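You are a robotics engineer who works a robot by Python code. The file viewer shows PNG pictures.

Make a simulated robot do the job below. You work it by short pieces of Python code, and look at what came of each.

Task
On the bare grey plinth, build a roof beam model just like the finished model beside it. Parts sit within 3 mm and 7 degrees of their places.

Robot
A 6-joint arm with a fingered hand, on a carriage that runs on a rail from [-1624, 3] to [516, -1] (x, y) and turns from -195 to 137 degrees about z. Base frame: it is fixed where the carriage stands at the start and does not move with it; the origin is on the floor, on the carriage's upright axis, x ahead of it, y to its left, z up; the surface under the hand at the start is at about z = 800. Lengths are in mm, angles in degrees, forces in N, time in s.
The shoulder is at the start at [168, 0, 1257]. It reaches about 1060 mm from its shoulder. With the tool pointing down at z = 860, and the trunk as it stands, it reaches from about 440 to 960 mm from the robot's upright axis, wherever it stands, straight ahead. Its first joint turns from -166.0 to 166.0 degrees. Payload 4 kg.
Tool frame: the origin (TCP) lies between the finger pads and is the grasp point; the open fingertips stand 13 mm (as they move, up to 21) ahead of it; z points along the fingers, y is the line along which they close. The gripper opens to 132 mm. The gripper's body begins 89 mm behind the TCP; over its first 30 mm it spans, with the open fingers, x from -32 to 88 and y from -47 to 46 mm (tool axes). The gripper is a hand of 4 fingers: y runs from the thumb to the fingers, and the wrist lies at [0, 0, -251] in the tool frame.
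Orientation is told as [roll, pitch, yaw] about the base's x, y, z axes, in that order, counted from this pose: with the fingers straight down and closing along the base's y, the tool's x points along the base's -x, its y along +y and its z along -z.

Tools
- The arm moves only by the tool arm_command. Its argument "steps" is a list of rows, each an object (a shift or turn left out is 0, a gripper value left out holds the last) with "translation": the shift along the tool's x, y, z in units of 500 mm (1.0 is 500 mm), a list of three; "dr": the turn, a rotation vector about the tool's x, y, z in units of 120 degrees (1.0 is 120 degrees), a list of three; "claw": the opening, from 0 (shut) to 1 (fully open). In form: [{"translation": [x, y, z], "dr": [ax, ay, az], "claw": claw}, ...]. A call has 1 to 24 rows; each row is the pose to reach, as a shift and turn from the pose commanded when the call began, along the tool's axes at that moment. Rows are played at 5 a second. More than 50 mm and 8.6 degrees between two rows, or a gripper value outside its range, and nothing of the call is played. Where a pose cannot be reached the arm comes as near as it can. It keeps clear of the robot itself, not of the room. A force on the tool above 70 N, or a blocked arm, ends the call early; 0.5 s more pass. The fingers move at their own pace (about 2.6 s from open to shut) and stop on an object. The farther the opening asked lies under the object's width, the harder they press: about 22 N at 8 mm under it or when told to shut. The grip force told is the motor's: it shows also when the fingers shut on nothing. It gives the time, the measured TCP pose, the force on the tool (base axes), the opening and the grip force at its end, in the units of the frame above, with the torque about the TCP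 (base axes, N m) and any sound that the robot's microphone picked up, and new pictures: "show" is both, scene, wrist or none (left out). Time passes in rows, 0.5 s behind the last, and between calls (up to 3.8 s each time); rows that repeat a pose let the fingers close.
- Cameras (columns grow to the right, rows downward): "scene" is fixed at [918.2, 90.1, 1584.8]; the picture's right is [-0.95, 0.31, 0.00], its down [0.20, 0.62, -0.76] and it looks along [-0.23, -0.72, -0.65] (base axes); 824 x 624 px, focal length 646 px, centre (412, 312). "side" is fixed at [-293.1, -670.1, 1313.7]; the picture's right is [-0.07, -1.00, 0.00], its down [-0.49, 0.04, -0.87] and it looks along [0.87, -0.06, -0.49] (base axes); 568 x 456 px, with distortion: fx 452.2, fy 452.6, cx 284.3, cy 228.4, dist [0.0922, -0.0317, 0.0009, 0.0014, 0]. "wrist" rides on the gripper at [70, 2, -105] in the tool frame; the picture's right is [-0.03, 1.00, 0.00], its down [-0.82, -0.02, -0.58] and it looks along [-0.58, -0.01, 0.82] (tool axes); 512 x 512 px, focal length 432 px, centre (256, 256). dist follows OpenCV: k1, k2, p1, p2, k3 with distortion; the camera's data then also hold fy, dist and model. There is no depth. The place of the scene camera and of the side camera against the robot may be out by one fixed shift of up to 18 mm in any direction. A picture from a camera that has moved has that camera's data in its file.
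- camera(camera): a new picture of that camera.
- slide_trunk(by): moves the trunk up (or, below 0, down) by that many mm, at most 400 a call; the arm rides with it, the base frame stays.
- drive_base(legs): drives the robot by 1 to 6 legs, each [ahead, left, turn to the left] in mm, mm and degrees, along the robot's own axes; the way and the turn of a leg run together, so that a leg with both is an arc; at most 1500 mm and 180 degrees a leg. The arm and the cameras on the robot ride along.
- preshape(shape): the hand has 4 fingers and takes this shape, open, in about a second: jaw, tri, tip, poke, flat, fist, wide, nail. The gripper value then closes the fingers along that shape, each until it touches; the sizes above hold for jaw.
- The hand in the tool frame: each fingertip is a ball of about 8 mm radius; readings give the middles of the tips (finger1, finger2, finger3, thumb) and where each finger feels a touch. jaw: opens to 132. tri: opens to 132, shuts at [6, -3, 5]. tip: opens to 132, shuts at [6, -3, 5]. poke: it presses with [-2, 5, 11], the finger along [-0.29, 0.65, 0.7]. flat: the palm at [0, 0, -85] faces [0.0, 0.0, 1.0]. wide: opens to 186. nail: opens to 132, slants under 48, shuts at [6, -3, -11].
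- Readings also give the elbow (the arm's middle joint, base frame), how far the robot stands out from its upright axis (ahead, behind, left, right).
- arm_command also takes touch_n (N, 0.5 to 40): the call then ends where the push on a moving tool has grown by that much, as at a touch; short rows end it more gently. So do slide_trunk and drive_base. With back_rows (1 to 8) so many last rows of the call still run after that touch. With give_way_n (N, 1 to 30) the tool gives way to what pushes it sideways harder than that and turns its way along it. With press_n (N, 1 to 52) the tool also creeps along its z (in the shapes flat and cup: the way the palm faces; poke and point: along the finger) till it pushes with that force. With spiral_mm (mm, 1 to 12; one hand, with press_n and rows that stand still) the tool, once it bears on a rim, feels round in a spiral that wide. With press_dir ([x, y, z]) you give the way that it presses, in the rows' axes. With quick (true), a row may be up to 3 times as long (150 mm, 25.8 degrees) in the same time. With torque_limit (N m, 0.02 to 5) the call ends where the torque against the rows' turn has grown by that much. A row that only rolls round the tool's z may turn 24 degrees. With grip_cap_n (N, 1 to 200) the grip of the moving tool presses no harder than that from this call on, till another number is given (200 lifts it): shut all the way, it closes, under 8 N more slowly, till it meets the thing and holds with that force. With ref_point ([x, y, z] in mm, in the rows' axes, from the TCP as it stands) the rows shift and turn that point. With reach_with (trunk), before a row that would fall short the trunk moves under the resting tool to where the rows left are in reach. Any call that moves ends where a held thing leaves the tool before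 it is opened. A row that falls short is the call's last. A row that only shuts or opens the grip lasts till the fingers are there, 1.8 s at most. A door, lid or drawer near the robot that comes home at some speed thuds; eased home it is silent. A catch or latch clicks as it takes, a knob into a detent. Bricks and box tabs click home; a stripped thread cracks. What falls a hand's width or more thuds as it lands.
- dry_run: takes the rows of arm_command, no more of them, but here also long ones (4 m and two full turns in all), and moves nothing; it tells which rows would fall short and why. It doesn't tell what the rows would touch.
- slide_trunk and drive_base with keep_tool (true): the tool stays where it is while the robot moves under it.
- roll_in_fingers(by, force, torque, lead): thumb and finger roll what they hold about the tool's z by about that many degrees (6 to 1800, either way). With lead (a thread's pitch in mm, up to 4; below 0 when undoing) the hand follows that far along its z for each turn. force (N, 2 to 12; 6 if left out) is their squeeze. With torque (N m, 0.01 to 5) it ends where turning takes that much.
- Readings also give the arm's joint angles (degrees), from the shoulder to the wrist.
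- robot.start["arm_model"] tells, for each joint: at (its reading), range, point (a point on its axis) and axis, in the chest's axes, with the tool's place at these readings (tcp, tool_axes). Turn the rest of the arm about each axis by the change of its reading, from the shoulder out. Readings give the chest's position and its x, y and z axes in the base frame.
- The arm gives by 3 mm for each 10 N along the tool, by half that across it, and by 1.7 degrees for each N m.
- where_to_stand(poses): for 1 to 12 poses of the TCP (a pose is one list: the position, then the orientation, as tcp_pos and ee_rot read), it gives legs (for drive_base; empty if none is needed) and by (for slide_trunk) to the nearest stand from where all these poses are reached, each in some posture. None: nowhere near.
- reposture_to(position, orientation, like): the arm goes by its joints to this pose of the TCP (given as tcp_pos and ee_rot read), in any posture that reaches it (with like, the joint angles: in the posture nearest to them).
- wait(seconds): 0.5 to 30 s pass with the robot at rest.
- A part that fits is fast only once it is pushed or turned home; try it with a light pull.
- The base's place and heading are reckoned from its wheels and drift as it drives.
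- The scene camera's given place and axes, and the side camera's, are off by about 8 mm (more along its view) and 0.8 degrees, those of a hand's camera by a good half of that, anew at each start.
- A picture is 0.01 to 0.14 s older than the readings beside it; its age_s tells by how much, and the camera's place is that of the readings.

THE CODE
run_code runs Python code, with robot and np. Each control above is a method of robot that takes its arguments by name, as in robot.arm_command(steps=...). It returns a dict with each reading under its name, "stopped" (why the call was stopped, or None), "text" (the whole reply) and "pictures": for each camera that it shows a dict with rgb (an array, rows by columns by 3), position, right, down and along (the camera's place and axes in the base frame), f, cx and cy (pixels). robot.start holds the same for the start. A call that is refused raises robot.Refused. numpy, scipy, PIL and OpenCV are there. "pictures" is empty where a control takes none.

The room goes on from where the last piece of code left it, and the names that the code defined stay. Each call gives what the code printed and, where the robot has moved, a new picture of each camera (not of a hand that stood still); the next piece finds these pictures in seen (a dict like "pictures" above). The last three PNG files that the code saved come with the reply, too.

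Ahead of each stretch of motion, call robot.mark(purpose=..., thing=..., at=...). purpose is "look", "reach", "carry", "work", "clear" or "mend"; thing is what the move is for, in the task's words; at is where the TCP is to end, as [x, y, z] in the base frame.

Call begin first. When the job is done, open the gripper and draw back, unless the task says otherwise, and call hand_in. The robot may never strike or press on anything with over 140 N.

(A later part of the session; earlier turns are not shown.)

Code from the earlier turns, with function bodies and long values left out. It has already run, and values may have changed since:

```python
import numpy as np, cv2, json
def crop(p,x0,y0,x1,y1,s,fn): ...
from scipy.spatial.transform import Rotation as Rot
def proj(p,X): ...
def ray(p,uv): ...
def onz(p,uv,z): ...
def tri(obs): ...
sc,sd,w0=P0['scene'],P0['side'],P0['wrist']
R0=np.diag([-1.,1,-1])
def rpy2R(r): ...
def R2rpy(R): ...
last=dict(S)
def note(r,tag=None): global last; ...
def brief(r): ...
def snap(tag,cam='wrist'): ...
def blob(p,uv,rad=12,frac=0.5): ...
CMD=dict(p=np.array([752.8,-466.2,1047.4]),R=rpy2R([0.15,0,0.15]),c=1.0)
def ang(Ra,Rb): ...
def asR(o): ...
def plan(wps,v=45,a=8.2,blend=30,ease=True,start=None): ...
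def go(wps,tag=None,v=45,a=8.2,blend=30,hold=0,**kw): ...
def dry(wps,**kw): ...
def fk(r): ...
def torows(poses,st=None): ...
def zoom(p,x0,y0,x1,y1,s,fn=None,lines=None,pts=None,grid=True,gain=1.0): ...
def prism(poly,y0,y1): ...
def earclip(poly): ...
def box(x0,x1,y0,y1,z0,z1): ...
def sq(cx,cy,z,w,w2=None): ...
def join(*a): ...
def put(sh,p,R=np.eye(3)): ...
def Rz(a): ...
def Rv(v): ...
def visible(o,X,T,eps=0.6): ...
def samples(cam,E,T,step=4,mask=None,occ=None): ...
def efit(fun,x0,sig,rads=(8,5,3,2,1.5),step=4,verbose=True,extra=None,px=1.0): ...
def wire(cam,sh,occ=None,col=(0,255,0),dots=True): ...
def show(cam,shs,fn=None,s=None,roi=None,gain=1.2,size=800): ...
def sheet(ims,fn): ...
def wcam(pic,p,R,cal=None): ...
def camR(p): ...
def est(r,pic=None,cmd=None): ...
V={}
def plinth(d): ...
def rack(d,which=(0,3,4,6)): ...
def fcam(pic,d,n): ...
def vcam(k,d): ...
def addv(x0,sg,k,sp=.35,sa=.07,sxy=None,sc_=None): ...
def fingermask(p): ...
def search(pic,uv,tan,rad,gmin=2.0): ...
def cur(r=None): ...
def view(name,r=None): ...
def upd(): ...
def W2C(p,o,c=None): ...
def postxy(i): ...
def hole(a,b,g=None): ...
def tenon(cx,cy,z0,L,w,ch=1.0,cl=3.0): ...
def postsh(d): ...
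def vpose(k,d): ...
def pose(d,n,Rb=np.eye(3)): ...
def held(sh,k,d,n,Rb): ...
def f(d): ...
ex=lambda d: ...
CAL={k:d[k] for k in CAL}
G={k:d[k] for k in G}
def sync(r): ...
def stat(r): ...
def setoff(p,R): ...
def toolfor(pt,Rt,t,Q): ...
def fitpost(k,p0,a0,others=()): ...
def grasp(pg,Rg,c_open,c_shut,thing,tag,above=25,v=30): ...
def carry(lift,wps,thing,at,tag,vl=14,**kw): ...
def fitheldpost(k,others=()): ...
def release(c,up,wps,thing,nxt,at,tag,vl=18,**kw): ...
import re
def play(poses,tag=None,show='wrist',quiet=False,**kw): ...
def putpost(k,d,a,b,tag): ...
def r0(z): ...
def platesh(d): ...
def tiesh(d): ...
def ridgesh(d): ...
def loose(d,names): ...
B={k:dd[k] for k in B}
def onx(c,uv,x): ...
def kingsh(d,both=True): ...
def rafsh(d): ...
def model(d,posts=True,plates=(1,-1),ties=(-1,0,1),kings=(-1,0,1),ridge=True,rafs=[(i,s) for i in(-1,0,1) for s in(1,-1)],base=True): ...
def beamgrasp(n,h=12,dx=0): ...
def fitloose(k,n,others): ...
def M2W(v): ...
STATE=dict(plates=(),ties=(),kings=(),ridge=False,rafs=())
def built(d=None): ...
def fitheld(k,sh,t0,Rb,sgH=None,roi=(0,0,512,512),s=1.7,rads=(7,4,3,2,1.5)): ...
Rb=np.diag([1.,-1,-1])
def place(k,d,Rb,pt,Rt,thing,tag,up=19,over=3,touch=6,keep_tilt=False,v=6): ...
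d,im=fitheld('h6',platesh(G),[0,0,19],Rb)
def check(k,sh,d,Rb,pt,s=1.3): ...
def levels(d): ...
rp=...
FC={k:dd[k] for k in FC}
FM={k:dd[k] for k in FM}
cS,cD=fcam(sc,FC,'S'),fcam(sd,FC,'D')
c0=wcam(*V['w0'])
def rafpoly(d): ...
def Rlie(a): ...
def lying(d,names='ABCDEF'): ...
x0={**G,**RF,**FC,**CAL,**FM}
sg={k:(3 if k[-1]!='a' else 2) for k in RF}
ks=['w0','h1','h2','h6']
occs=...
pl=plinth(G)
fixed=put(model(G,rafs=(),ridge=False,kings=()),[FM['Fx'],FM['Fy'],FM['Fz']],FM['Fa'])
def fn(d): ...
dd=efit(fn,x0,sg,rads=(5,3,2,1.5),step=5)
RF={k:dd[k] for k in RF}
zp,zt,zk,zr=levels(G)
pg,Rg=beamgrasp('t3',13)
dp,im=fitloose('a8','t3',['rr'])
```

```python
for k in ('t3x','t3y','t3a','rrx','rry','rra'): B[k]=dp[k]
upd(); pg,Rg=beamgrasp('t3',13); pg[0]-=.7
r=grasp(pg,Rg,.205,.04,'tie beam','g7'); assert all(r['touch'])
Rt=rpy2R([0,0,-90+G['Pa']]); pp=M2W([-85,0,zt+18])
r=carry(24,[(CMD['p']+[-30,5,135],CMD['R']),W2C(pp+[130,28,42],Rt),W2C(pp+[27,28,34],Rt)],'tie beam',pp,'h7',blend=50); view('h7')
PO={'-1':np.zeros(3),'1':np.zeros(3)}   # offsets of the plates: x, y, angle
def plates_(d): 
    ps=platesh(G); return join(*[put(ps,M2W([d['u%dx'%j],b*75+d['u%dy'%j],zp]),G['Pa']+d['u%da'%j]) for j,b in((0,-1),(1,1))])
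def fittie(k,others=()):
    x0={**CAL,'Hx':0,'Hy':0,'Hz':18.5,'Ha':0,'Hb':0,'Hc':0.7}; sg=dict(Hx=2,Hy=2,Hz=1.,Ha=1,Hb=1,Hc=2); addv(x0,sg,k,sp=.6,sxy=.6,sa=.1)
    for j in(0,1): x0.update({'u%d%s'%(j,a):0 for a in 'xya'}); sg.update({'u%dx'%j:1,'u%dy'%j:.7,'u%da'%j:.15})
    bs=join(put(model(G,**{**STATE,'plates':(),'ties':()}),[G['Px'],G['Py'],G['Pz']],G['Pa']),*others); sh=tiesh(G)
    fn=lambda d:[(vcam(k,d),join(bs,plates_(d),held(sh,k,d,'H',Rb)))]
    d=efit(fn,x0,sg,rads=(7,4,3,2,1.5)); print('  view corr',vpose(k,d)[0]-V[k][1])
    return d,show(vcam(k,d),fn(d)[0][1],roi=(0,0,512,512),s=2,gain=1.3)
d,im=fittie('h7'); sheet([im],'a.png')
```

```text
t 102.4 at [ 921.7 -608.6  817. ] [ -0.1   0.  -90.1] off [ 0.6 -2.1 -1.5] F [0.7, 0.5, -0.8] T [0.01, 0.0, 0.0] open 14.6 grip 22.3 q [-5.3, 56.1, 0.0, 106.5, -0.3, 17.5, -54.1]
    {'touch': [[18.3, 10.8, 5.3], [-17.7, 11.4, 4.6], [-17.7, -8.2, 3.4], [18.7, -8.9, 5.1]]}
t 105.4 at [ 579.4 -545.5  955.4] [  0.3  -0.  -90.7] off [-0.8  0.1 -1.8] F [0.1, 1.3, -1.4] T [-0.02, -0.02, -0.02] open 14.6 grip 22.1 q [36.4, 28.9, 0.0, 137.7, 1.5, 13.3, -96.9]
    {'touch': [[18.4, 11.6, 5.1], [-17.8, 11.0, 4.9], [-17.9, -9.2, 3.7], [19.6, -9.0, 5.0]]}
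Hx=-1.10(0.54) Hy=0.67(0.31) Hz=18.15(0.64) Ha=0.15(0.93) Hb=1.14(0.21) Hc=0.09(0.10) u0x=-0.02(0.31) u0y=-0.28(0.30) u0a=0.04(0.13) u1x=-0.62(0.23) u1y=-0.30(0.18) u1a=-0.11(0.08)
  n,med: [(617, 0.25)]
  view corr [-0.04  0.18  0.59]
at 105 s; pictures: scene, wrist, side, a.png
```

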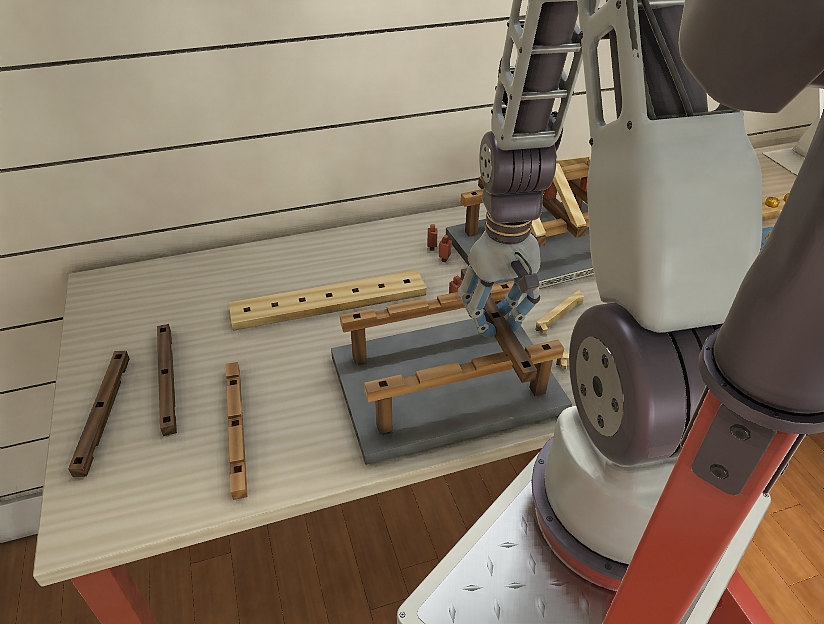

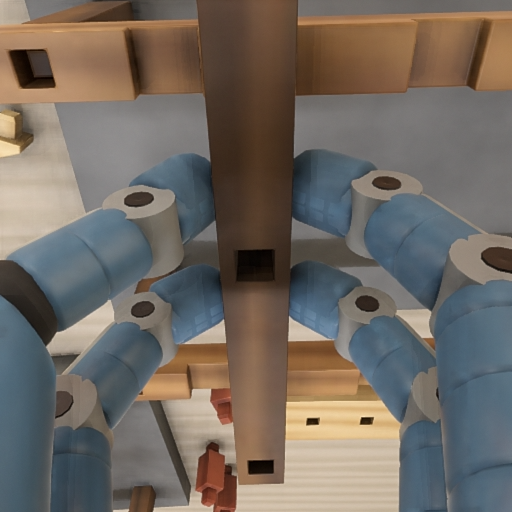

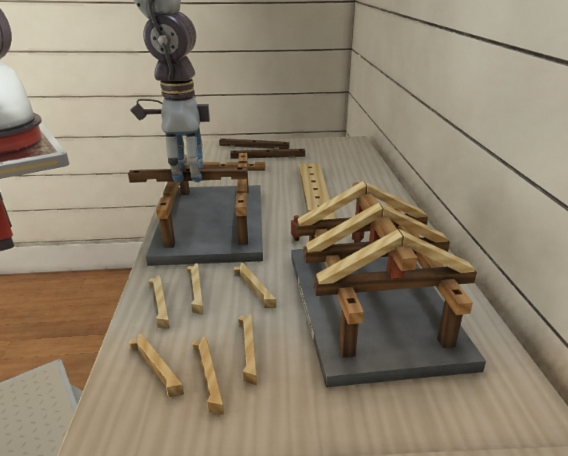

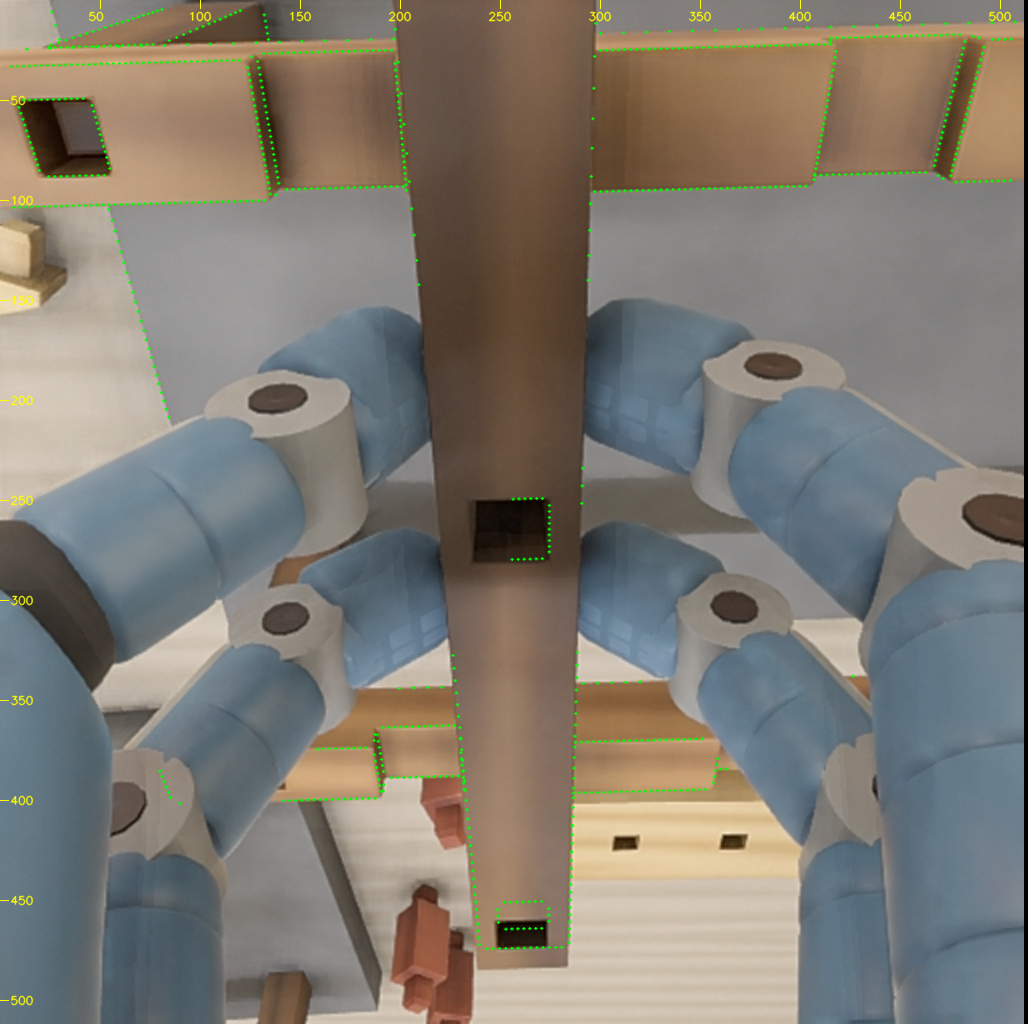

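```python
def fingermask(p):
    if 'mask3' in p: return p['mask3']
    im=cv2.GaussianBlur(p['rgb'],(5,5),0).astype(float); rel=(im[...,2]-im[...,0])/(im.sum(2)/3+5); b=(rel>(0.2 if p['rgb'].shape[0]==512 else .4)).astype(np.uint8)
    b=cv2.morphologyEx(b,cv2.MORPH_OPEN,np.ones((5,5),np.uint8))
    if p['rgb'].shape[0]==512:
        b[:135]=0; g=(rel>-.2).astype(np.uint8); g=cv2.morphologyEx(g,cv2.MORPH_CLOSE,np.ones((5,5),np.uint8))
        for sl in (np.s_[:,:252],np.s_[:,252:]):
            h=np.pad(b[sl],50); cl=cv2.morphologyEx(h,cv2.MORPH_CLOSE,cv2.getStructuringElement(cv2.MORPH_ELLIPSE,(91,91)))[50:-50,50:-50]
            b[sl]=b[sl]|(cv2.dilate(cl,np.ones((9,9),np.uint8))&g[sl])
    p['mask3']=cv2.dilate(b,np.ones((7,7),np.uint8))>0; return p['mask3']
def score(cam,sh,occ=None):
    E,T=sh; pic=cam.get('pic',cam); ii,tt=samples(cam,E,T,3,fingermask(pic),occ)
    X=E[ii,0]+(E[ii,1]-E[ii,0])*tt[:,None]; uv=proj(cam,X); dd=E[ii,1]-E[ii,0]; tan=proj(cam,X+dd/np.linalg.norm(dd,axis=1)[:,None]*.1)-uv; tan/=np.linalg.norm(tan,axis=1)[:,None]
    q,n,ok,w=search(pic,uv,tan,2); return float((ok*w*(np.linalg.norm(q-uv,axis=1)<.9)).sum())
def preheld(k,sh,Rb,starts,sgH):
    best=None
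    for s0 in starts:
        x0=dict(zip(['Hx','Hy','Hz','Ha','Hb','Hc'],s0)); c=wcam(*V[k])
        fn=lambda d:[(c,held(sh,k,d,'H',Rb))]
        d=efit(fn,x0,sgH,rads=(6,4,2),verbose=False); sc_=score(c,fn(d)[0][1])
        if best is None or sc_>best[0]: best=(sc_,d)
    return best[1]
def fittie(k,others=()):
    sh=tiesh(G); sg=dict(Hx=2,Hy=2,Hz=1.,Ha=1,Hb=2,Hc=2)
    x0={**CAL,**preheld(k,sh,Rb,[(x,0,18.5,0,b,.4) for x in(-1.5,1) for b in(-3,-1.5,0,1.5,3)],sg)}; addv(x0,sg,k,sp=.6,sxy=.6,sa=.1)
    for j in(0,1): x0.update({'u%d%s'%(j,a):0 for a in 'xya'}); sg.update({'u%dx'%j:1,'u%dy'%j:.7,'u%da'%j:.15})
    bs=join(put(model(G,**{**STATE,'plates':(),'ties':()}),[G['Px'],G['Py'],G['Pz']],G['Pa']),*others)
    fn=lambda d:[(vcam(k,d),join(bs,plates_(d),held(sh,k,d,'H',Rb)))]
    d=efit(fn,x0,sg,rads=(5,3,2,1.5)); print('  view corr',vpose(k,d)[0]-V[k][1])
    return d,show(vcam(k,d),fn(d)[0][1],roi=(0,0,512,512),s=1.8,gain=1.3)
d,im=fittie('h7'); sheet([im],'a.png')
```

```text
Hx=-1.24(0.61) Hy=0.47(0.27) Hz=17.13(0.73) Ha=0.56(0.80) Hb=-0.70(0.24) Hc=0.29(0.09) u0x=0.03(0.32) u0y=-0.29(0.31) u0a=0.04(0.13) u1x=-0.62(0.23) u1y=-0.29(0.18) u1a=-0.10(0.08)
  n,med: [(672, 0.26)]
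  view corr [-0.04  0.18  0.59]
at 105 s; pictures: a.png
```

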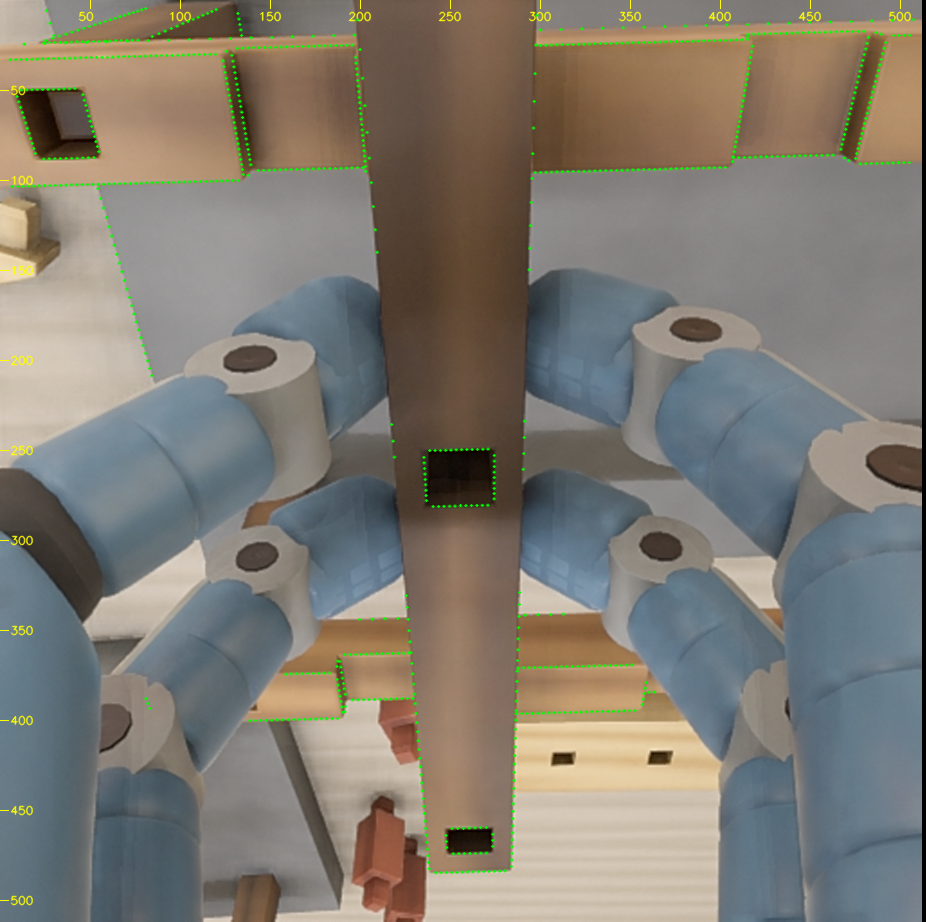

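```python
def seg(a,b,r):
    a,b=np.array(a,float),np.array(b,float); z=b-a; L=np.linalg.norm(z); z/=L; x=np.array([1.,0,0]); x-=z*(x@z); x/=np.linalg.norm(x)
    return put(join(box(-r,r,-r,r,-r*.8,L+r*.8)),a,np.c_[x,np.cross(z,x),z])
def handsh(op,r=11):
    y=op/2+8; A=[]
    for sx in(-18,18):
        for s in(-1,1):
            P=[(sx,s*y,5),(sx,s*(y+15),-12),(sx,s*(37+.42*y-1),-42),(sx,s*31,-82)]
            A+=[seg(P[i],P[i+1],r) for i in range(3)]
    A+=[box(-36,36,-48,48,-150,-80),box(-48,48,-48,48,-300,-150),box(30,92,-16,20,-135,-85),box(-50,-30,-16,16,-130,-85)]
    return join(*A)
def statics():
    a=robot.camera(camera='scene')['pictures']['scene']; b=robot.camera(camera='side')['pictures']['side']; return a,b
def addfc(x0,sg):
    x0.update(FC); sg.update({k:(1.0 if k[1] in 'xyz' else .06) for k in FC})
def quiet(d): return {k:v for k,v in d.items()}
_efit=efit
def efit(fun,x0,sig,hide=(),**kw):
    vb=kw.pop('verbose',True)
    import io,contextlib; buf=io.StringIO()
    with contextlib.redirect_stdout(buf): d=_efit(fun,x0,sig,verbose=vb,**kw)
    if vb: print(re.sub(r'\b[SD][xyzabc]=\S+ ?','',buf.getvalue()).rstrip())
    return d
def fittie(k,others=()):
    sh=tiesh(G); sg=dict(Hx=2,Hy=2,Hz=1.,Ha=1,Hb=2,Hc=2)
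    x0={**CAL,**preheld(k,sh,Rb,[(0,0,18,0,b,.4) for b in(-3,-1.5,0,1.5,3)],sg)}; addv(x0,sg,k,sp=.6,sxy=.6,sa=.1); addfc(x0,sg)
    for j in(0,1): x0.update({'u%d%s'%(j,a):0 for a in 'xya'}); sg.update({'u%dx'%j:1,'u%dy'%j:.7,'u%da'%j:.15})
    bs=join(put(model(G,**{**STATE,'plates':(),'ties':()}),[G['Px'],G['Py'],G['Pz']],G['Pa']),*others); a,b=statics(); oc=put(handsh(16),*V[k][1:])[1]
    def fn(d):
        s=join(bs,plates_(d),held(sh,k,d,'H',Rb)); return [(vcam(k,d),s),(fcam(a,d,'S'),s,oc),(fcam(b,d,'D'),s,oc)]
    d=efit(fn,x0,sg,rads=(4,2.5,1.5)); print('  view corr',vpose(k,d)[0]-V[k][1]); o=fn(d)
    return d,[show(o[0][0],o[0][1],roi=(0,0,512,512),s=1.3,gain=1.3),show(o[2][0],o[2][1],roi=(120,150,280,270),s=5,gain=1.3)]
d,im=fittie('h7'); sheet(im,'a.png')
```

```text
Hx=-0.64(0.29) Hy=0.46(0.25) Hz=16.39(0.32) Ha=0.52(0.74) Hb=-0.46(0.11) Hc=0.28(0.08) u0x=0.08(0.28) u0y=-0.23(0.23) u0a=0.05(0.11) u1x=-0.55(0.19) u1y=-0.33(0.15) u1a=-0.12(0.07)
  n,med: [(673, 0.24), (557, 0.12), (310, 0.16)]
  view corr [0.04 0.15 0.58]
at 105 s; pictures: a.png
```

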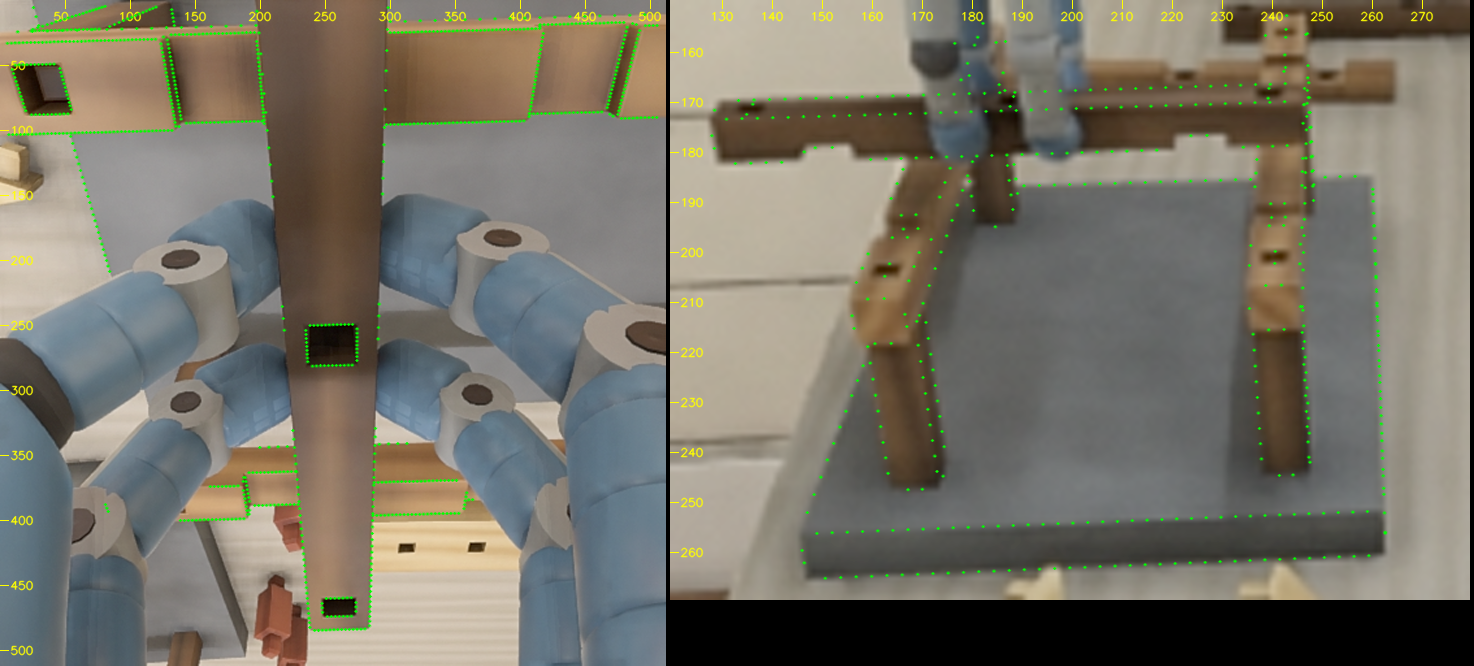

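```python
def tietarget(d,i):
    P=[M2W([d['u%dx'%j],b*75+d['u%dy'%j],0])+Rz(G['Pa']+d['u%da'%j])@[i*85,0,0] for j,b in((0,-1),(1,1))]
    c=(P[0]+P[1])/2; c[2]=G['Pz']+zt; v=P[1]-P[0]; return c,Rz(np.degrees(np.arctan2(v[1],v[0])))
def near(k,d,Rb,pt,Rt,thing,tag,up,mid=None,v=25):
    setoff(*vpose(k,d)); t,Q=pose(d,'H',Rb); pT,RT=toolfor(pt,Rt,t,Q)
    robot.mark(purpose='carry',thing=thing,at=pT.round(1).tolist())
    w=[W2C(pT+[0,0,up],RT)]
    if mid: w=[W2C(pT+[0,0,up+mid],RT)]+w
    r=go(w,tag,v=v,blend=10); view(tag); print('off target',cur()[0]-pT-[0,0,up]); return pT,RT
def down(k,d,Rb,pt,Rt,up,tag,over=3,touch=6,v=5):
    setoff(*vpose(k,d)); t,Q=pose(d,'H',Rb); pT,RT=toolfor(pt,Rt,t,Q); p,R=vpose(k,d)
    print('correct by',pT[:2]-p[:2],np.degrees(Rot.from_matrix(RT@R.T).as_rotvec()))
    ps=[W2C(pT+[0,0,up],RT,CMD['c'])]; ps+=plan([W2C(pT+[0,0,-over],RT)],v=v,ease=False,start=dict(p=ps[0][0],R=ps[0][1],c=CMD['c']))
    r=play(ps,tag,touch_n=touch); e=cur()[0]-pT; print('end err',e); return e
d['Ha']=0; pt,Rtt=tietarget(d,-1)
near('h7',d,Rb,pt,Rtt,'tie beam','n7',16,mid=6)
dn,im=fittie('n7'); sheet(im,'a.png'); dn['Ha']=0
pt2,Rt2=tietarget(dn,-1); t,Q=pose(dn,'H',Rb); p,R=vpose('n7',dn); print('tie - target',p+R@t-pt2,np.degrees(Rot.from_matrix(R@Q@Rt2.T).as_rotvec()))
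```

```text
t 106.6 at [ 554.3 -576.3  937.7] [ -0.3   0.  -90.6] off [-0.4 -0.5 -1. ] F [-0.2, -0.3, -1.2] T [-0.03, -0.03, 0.01] open 14.6 grip 22.3 q [39.0, 33.5, 0.0, 132.1, -1.1, 14.4, -97.1]
    {'touch': [[17.6, 10.8, 5.0], [-18.2, 10.3, 5.1], [-17.9, -8.6, 4.9], [19.4, -9.0, 4.9]]}
off target [ 0.42 -0.78  0.15]
Hx=-0.57(0.34) Hy=0.47(0.25) Hz=16.28(0.38) Ha=0.50(0.75) Hb=-0.42(0.13) Hc=0.27(0.07) u0x=-0.03(0.29) u0y=0.05(0.33) u0a=0.01(0.11) u1x=-0.47(0.43) u1y=-0.23(0.32) u1a=-0.05(0.11)
  n,med: [(254, 0.2), (569, 0.12), (291, 0.18)]
  view corr [ 0.13 -0.11  0.35]
tie - target [ 0.48 -1.1  16.61] [-0.37  0.32 -0.28]
at 107 s; pictures: scene, wrist, side, a.png
```

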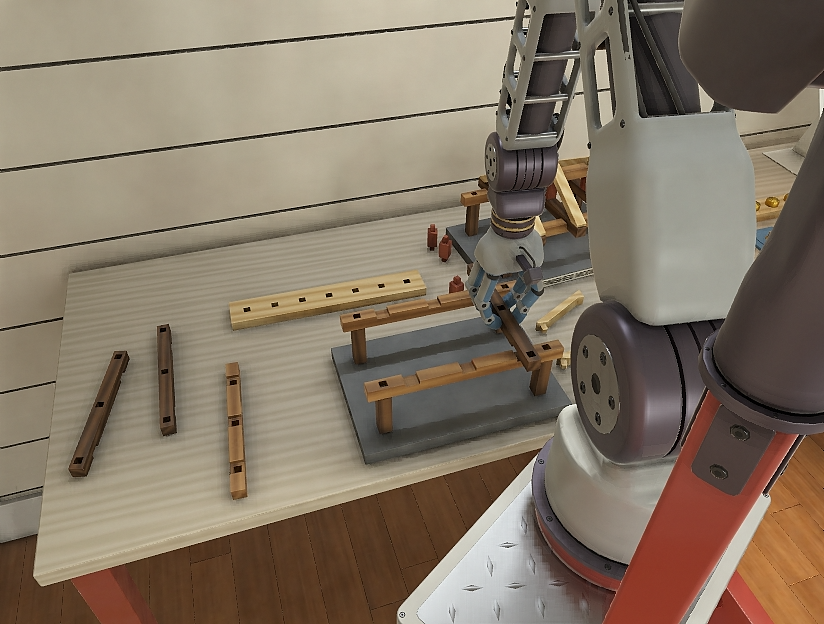

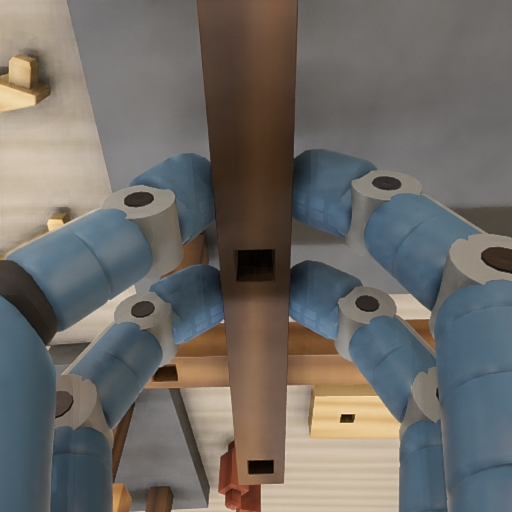

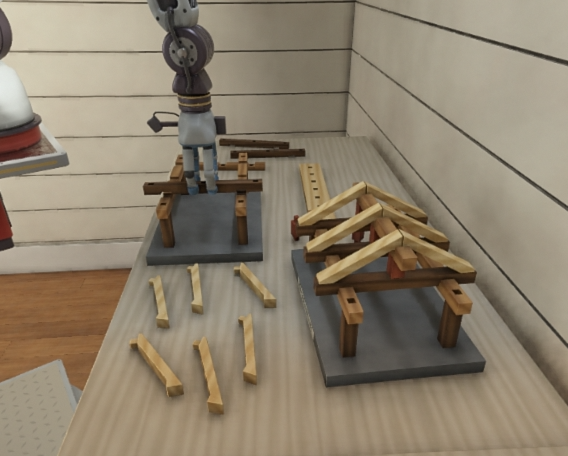

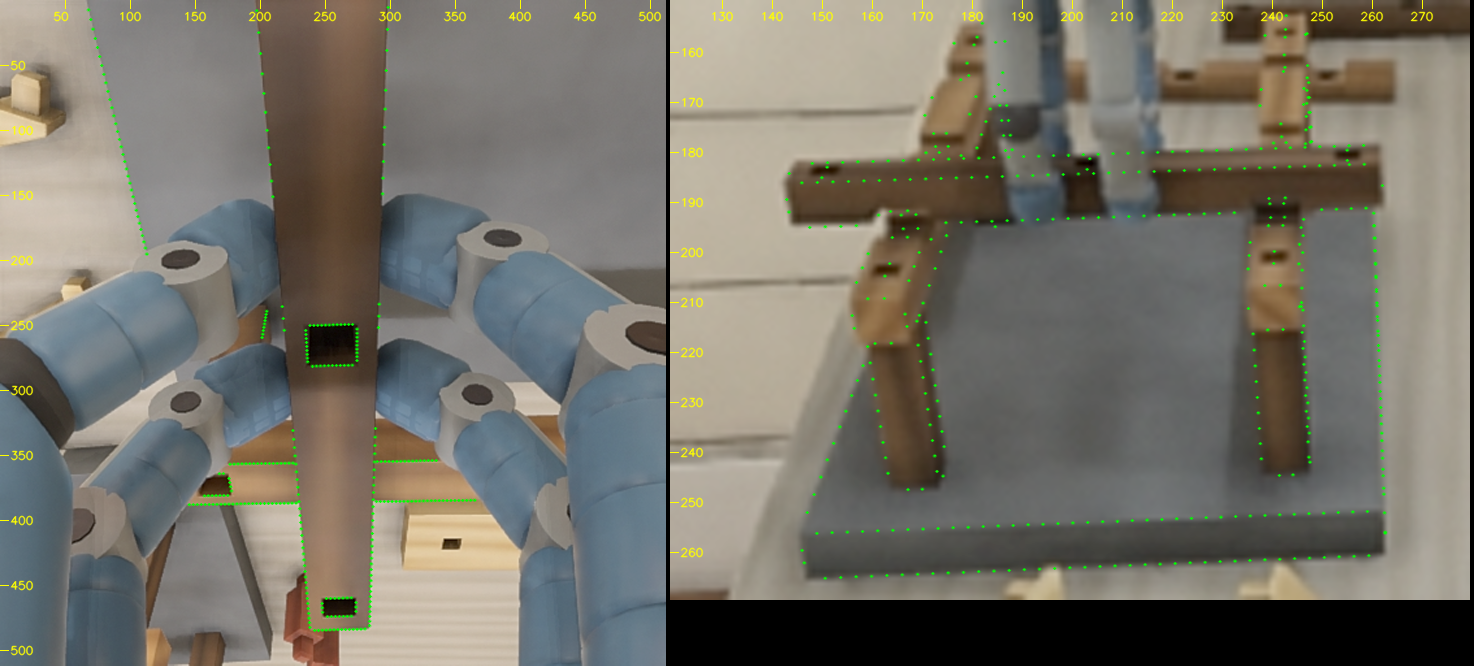

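```python
e=down('n7',dn,Rb,(pt+pt2)/2,Rt2,15,'i7'); view('i7')
```

```text
correct by [-0.57  0.91] [ 0.37 -0.32  0.28]
STOPPED: touch in row 5 of 5
t 108.1 at [ 554.7 -575.2  926.5] [ -0.    0.8 -90.3] off [ 0.6 -0.2 -0.7] F [0.4, 0.2, 0.2] T [0.02, 0.02, -0.01] open 15.0 grip 21.9 q [39.2, 35.3, 0.0, 131.5, -0.6, 14.0, -98.1]
    {'touch': [[18.3, 11.1, 4.9], [-17.7, 9.9, 4.6], [-17.7, -10.7, 3.2], [19.3, -9.8, 4.8]], 'stopped in row 5': "the force on the tool changed by as much as was asked; the commanded pose now lies on the row's line, as far along as the tool got"}
end err [0.81 0.34 5.01]
at 108 s; pictures: scene, wrist, side
```

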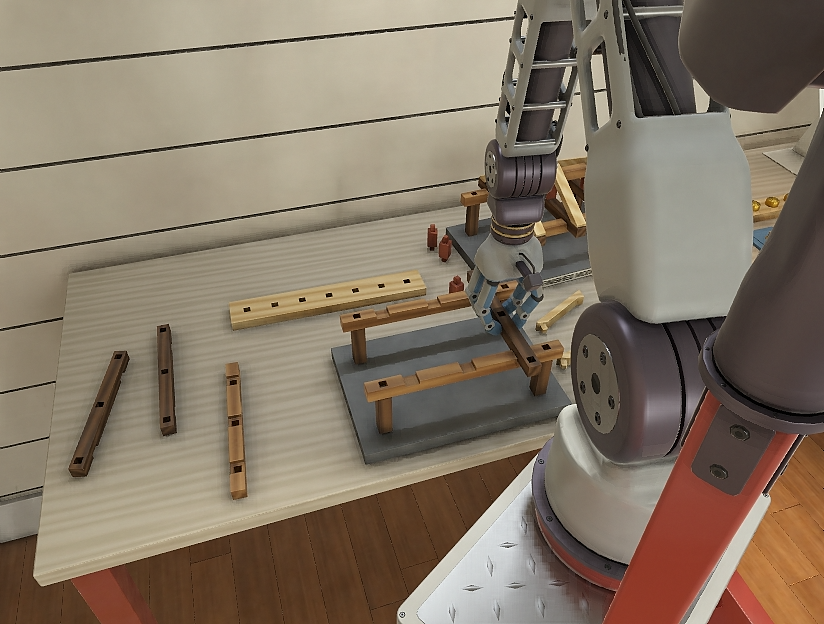

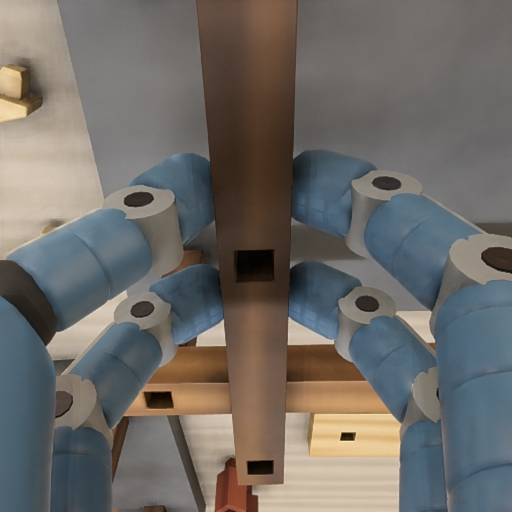

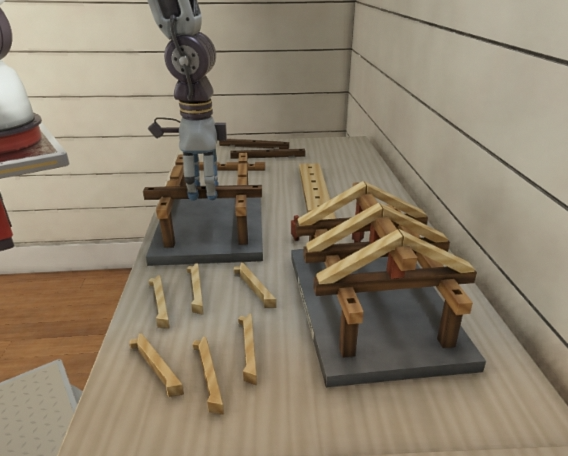

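```python
di,im=fittie('i7'); sheet(im,'a.png'); di['Ha']=0
pt3,Rt3=tietarget(di,-1); t,Q=pose(di,'H',Rb); p,R=vpose('i7',di); print('tie - target',p+R@t-pt3,p+R@t-pt,np.degrees(Rot.from_matrix(R@Q@Rt3.T).as_rotvec()))
_=zoom(last['pictures']['wrist'],180,320,340,440,6,'b.png',gain=1.4)
```

```text
Hx=-0.49(0.31) Hy=0.41(0.25) Hz=16.04(0.35) Ha=0.02(0.76) Hb=-0.44(0.12) Hc=0.29(0.07) u0x=-0.02(0.26) u0y=0.04(0.32) u0a=0.03(0.11) u1x=-0.31(0.44) u1y=-0.21(0.32) u1a=-0.05(0.11)
  n,med: [(299, 0.19), (549, 0.11), (282, 0.17)]
  view corr [-0.51 -0.    0.2 ]
tie - target [0.16 0.47 5.45] [0.23 0.63 5.45] [0.41 0.03 0.07]
at 108 s; pictures: a.png, b.png
```

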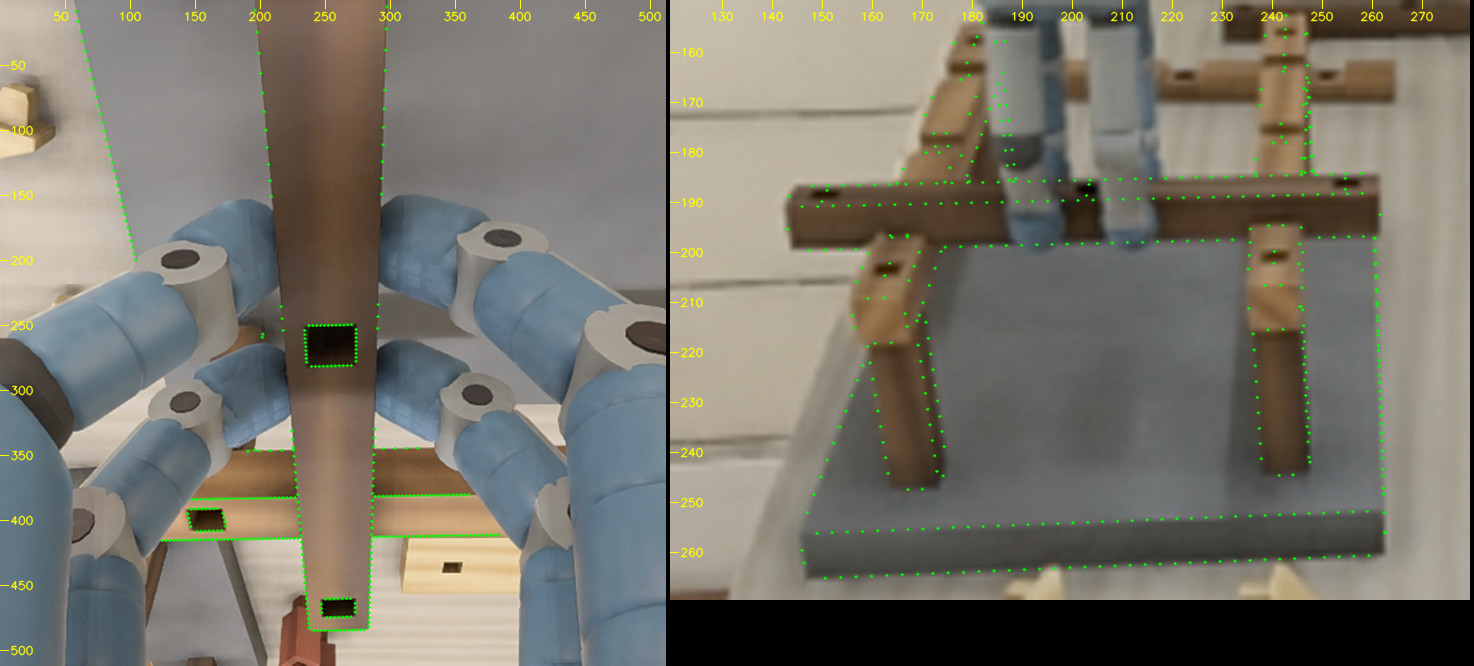

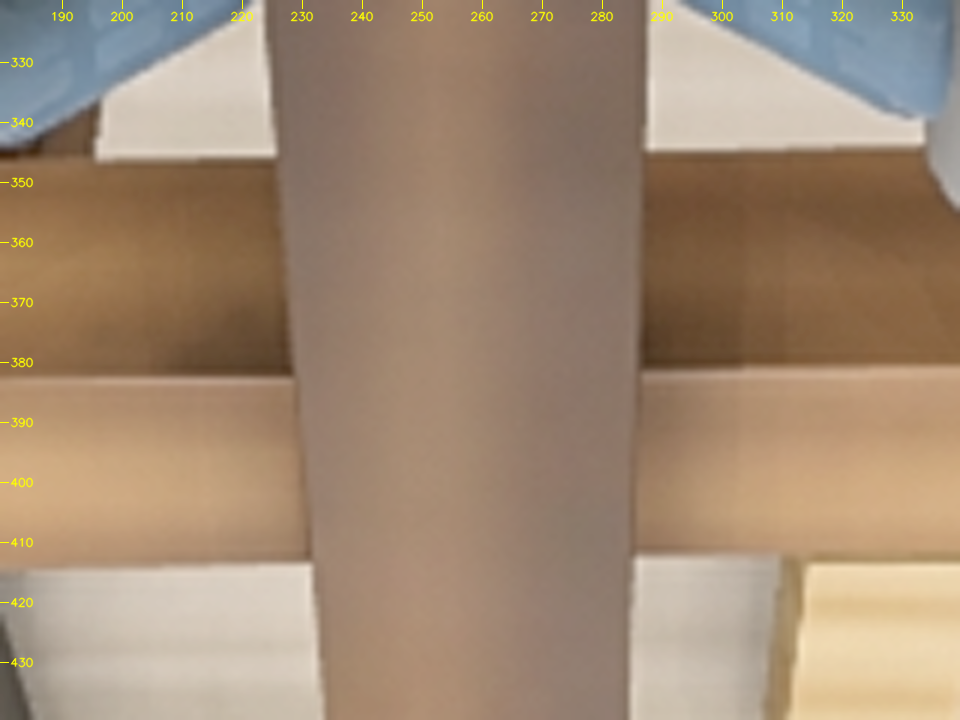

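```python
def nudge(dx,dy,dz,tag,lift=0.6,touch=6,yaw=0):
    p0=CMD['p']+[dx,dy,0]; R=Rz(yaw)@CMD['R']; z0=cur()[0][2]
    ps=[(p0+[0,0,lift],R,CMD['c'])]; ps+=plan([(p0+[0,0,-dz],R)],v=3.5,ease=False,start=dict(p=ps[0][0],R=R,c=CMD['c']))
    r=play(ps,tag,touch_n=touch); print('sank',z0-cur()[0][2]); return z0-cur()[0][2]
robot.mark(purpose='carry',thing='tie beam',at=(cur()[0]+[-.3,-.6,-5.5]).round(1).tolist())
s=nudge(-.3,-.65,9,'j7'); view('j7')
di,im=fittie('j7'); di['Ha']=0
pt3,Rt3=tietarget(di,-1); t,Q=pose(di,'H',Rb); p,R=vpose('j7',di); print('tie - target',p+R@t-pt3,p+R@t-pt,np.degrees(Rot.from_matrix(R@Q@Rt3.T).as_rotvec()))
```

```text
STOPPED: touch in row 4 of 4
t 109.8 at [ 554.1 -576.1  920.8] [ -0.    0.7 -90.3] off [ 0.3 -0.5 -0.7] F [0.3, 0.4, 1.4] T [-0.06, -0.02, 0.02] open 15.0 grip 21.8 q [39.2, 36.1, 0.0, 131.4, -0.5, 13.2, -98.2]
    {'touch': [[18.0, 10.7, 4.8], [-17.7, 10.2, 5.5], [-17.6, -10.3, 4.4], [19.8, -9.1, 5.8]], 'stopped in row 4': "the force on the tool changed by as much as was asked; the commanded pose now lies on the row's line, as far along as the tool got"}
sank 5.626960182055541
Hx=-0.57(0.31) Hy=0.44(0.25) Hz=15.98(0.35) Ha=-0.10(0.74) Hb=-0.86(0.12) Hc=0.28(0.07) u0x=-0.02(0.25) u0y=-0.03(0.32) u0a=0.07(0.10) u1x=-0.35(0.44) u1y=-0.25(0.32) u1a=-0.05(0.11)
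  n,med: [(309, 0.17), (551, 0.11), (296, 0.18)]
  view corr [-0.14  0.17  0.32]
tie - target [ 0.04 -0.28 -0.01] [ 0.08 -0.2  -0.01] [-0.11  0.02  0.07]
at 110 s; pictures: scene, wrist, side
```

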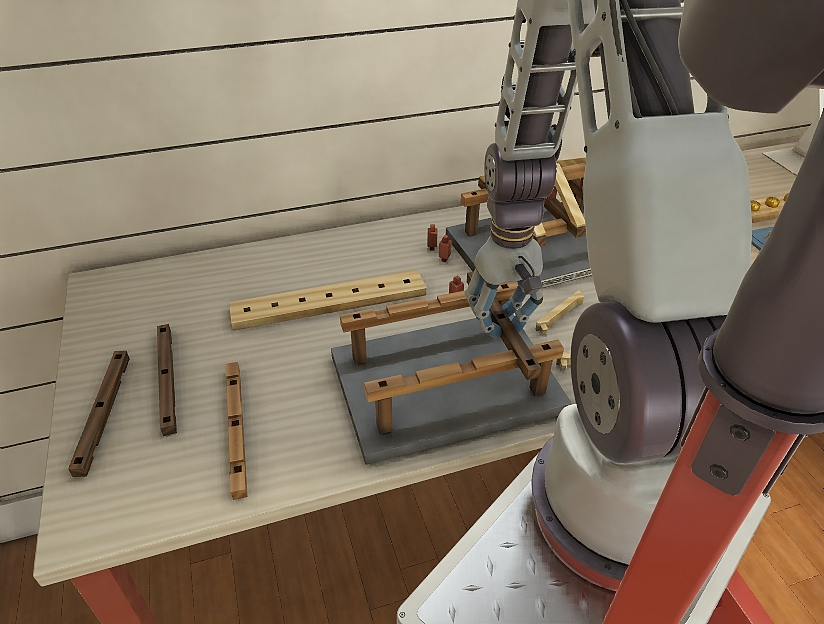

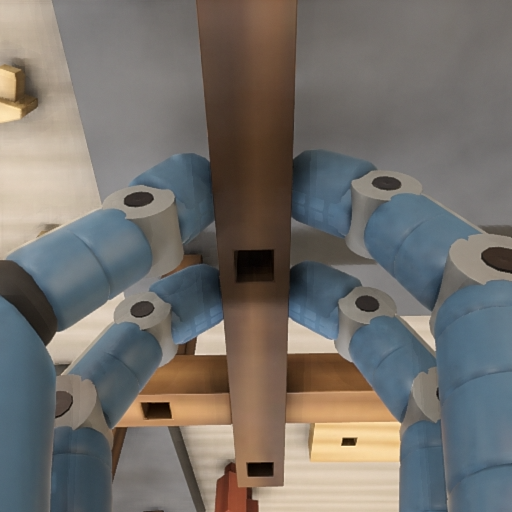

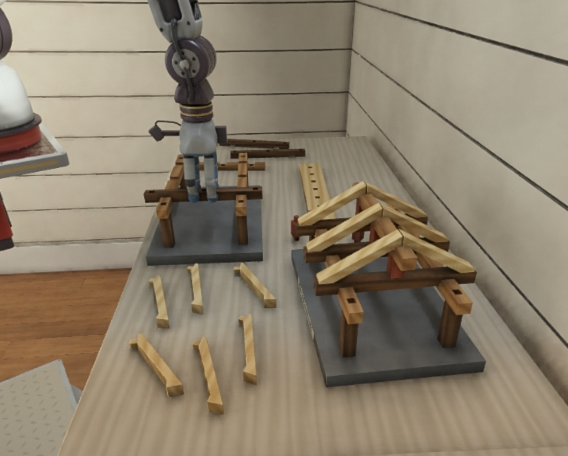

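```python
TIE={-1:(p+R@t,R@Q)}
def tiesplaced(): return [put(tiesh(G),np.r_[v[0][:2],G['Pz']+zt],Rz(np.degrees(np.arctan2(v[1][1,0],v[1][0,0])))) for v in TIE.values()]
pg,Rg=beamgrasp('t2',13)
r=release(.25,24,[(CMD['p']+[20,0,38],CMD['R']),W2C([860,-660,955],[0,0,-90.5],.24),W2C(pg+[-10,5,85],Rg,.24),W2C(pg+[0,0,50],Rg,.24)],'tie beam','tie beam',pg,'a9'); view('a9')
dp,im=fitloose('a9','t2',['t1']); sheet([im[::2,::2]],'a.png')
```

```text
t 114.9 at [1070.5 -726.3  865.7] [ -0.1   0.3 -90.2] off [-0.6 -0.6 -3.5] F [0.7, 0.1, -0.4] T [-0.01, 0.02, 0.0] open 32.5 grip 0.0 q [-9.5, 66.8, 0.0, 65.7, 0.2, 47.8, -50.2]
TZ=799.64(0.30) t1x=1167.01(0.19) t1y=-683.62(0.34) t1a=75.88(0.14) t2x=1070.04(0.10) t2y=-725.58(0.23) t2a=89.46(0.11)
  n,med: [(237, 0.18)]
at 115 s; pictures: scene, wrist, side, a.png
```

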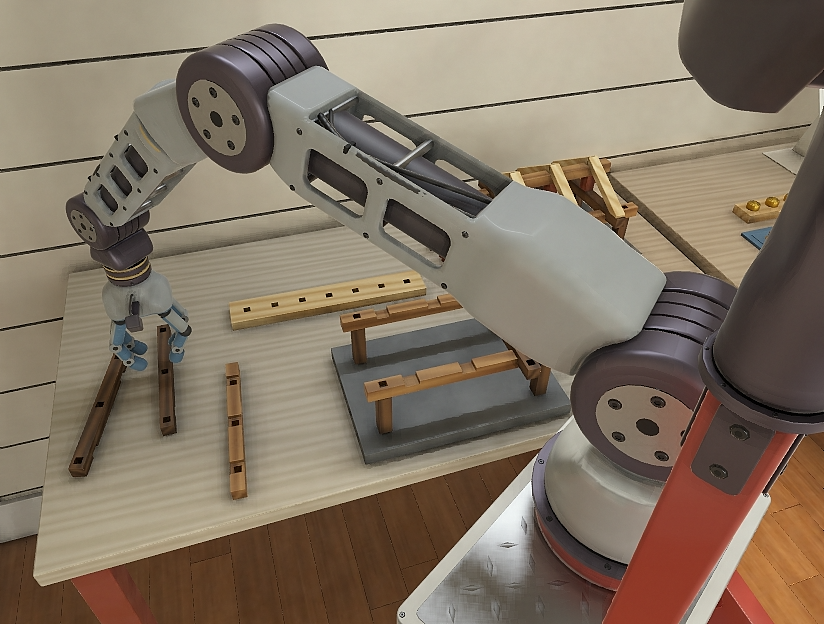

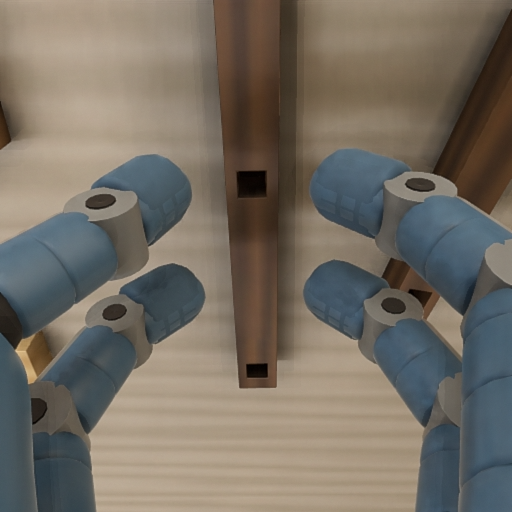

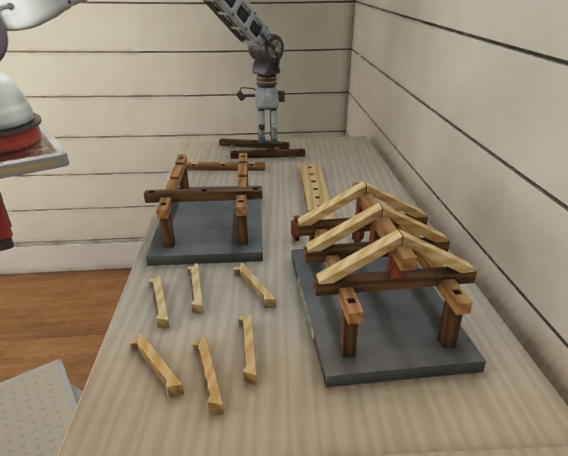

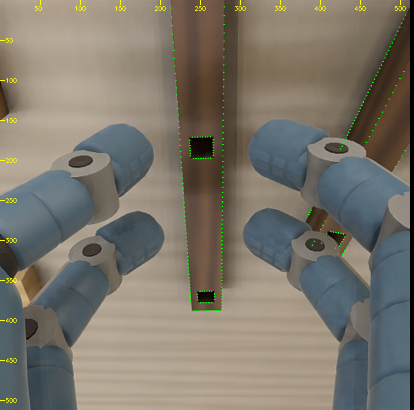

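```python
for k in ('t2x','t2y','t2a','t1x','t1y','t1a'): B[k]=dp[k]
upd(); pg,Rg=beamgrasp('t2',12.5)
r=grasp(pg,Rg,.23,.04,'tie beam','g8'); assert all(r['touch'])
pp=M2W([0,0,zt+17.5])
r=carry(24,[(CMD['p']+[-70,35,125],CMD['R']),W2C(pp+[190,10,44],Rt),W2C(pp+[27,26,33],Rt)],'tie beam',pp,'h8',blend=60); view('h8')
d,im=fittie('h8',tiesplaced()); sheet(im,'a.png')
```

```text
t 116.9 at [1069.3 -726.1  818.9] [  0.    0.3 -90.8] off [-1.3 -1.1 -2.6] F [-0.8, -0.2, 0.6] T [0.0, 0.03, -0.01] open 20.6 grip 22.0 q [-9.4, 71.5, 0.0, 63.7, 0.3, 45.0, -49.8]
    {'touch': [[18.1, 9.2, 3.4], [-17.8, 9.1, 3.7], [-17.7, -10.0, 3.8], [19.1, -10.3, 3.6]]}
t 120.4 at [ 667.1 -550.8  958.5] [  0.2   0.3 -90.8] off [-0.1 -0.5 -0.6] F [0.1, -0.3, -0.4] T [-0.01, 0.01, 0.01] open 20.6 grip 22.4 q [22.6, 28.8, 0.0, 136.5, 0.9, 14.9, -82.5]
    {'touch': [[18.0, 10.4, 3.4], [-18.7, 10.1, 4.4], [-18.3, -9.5, 3.9], [19.4, -9.9, 3.5]]}
Hx=0.23(0.31) Hy=0.07(0.25) Hz=17.12(0.35) Ha=-0.42(0.74) Hb=-0.56(0.12) Hc=-0.47(0.08) u0x=-0.02(0.21) u0y=-0.15(0.28) u0a=0.04(0.10) u1x=-0.67(0.18) u1y=-0.33(0.24) u1a=-0.14(0.07)
  n,med: [(568, 0.22), (592, 0.12), (390, 0.2)]
  view corr [ 0.11 -0.07  0.9 ]
at 120 s; pictures: scene, wrist, side, a.png
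```

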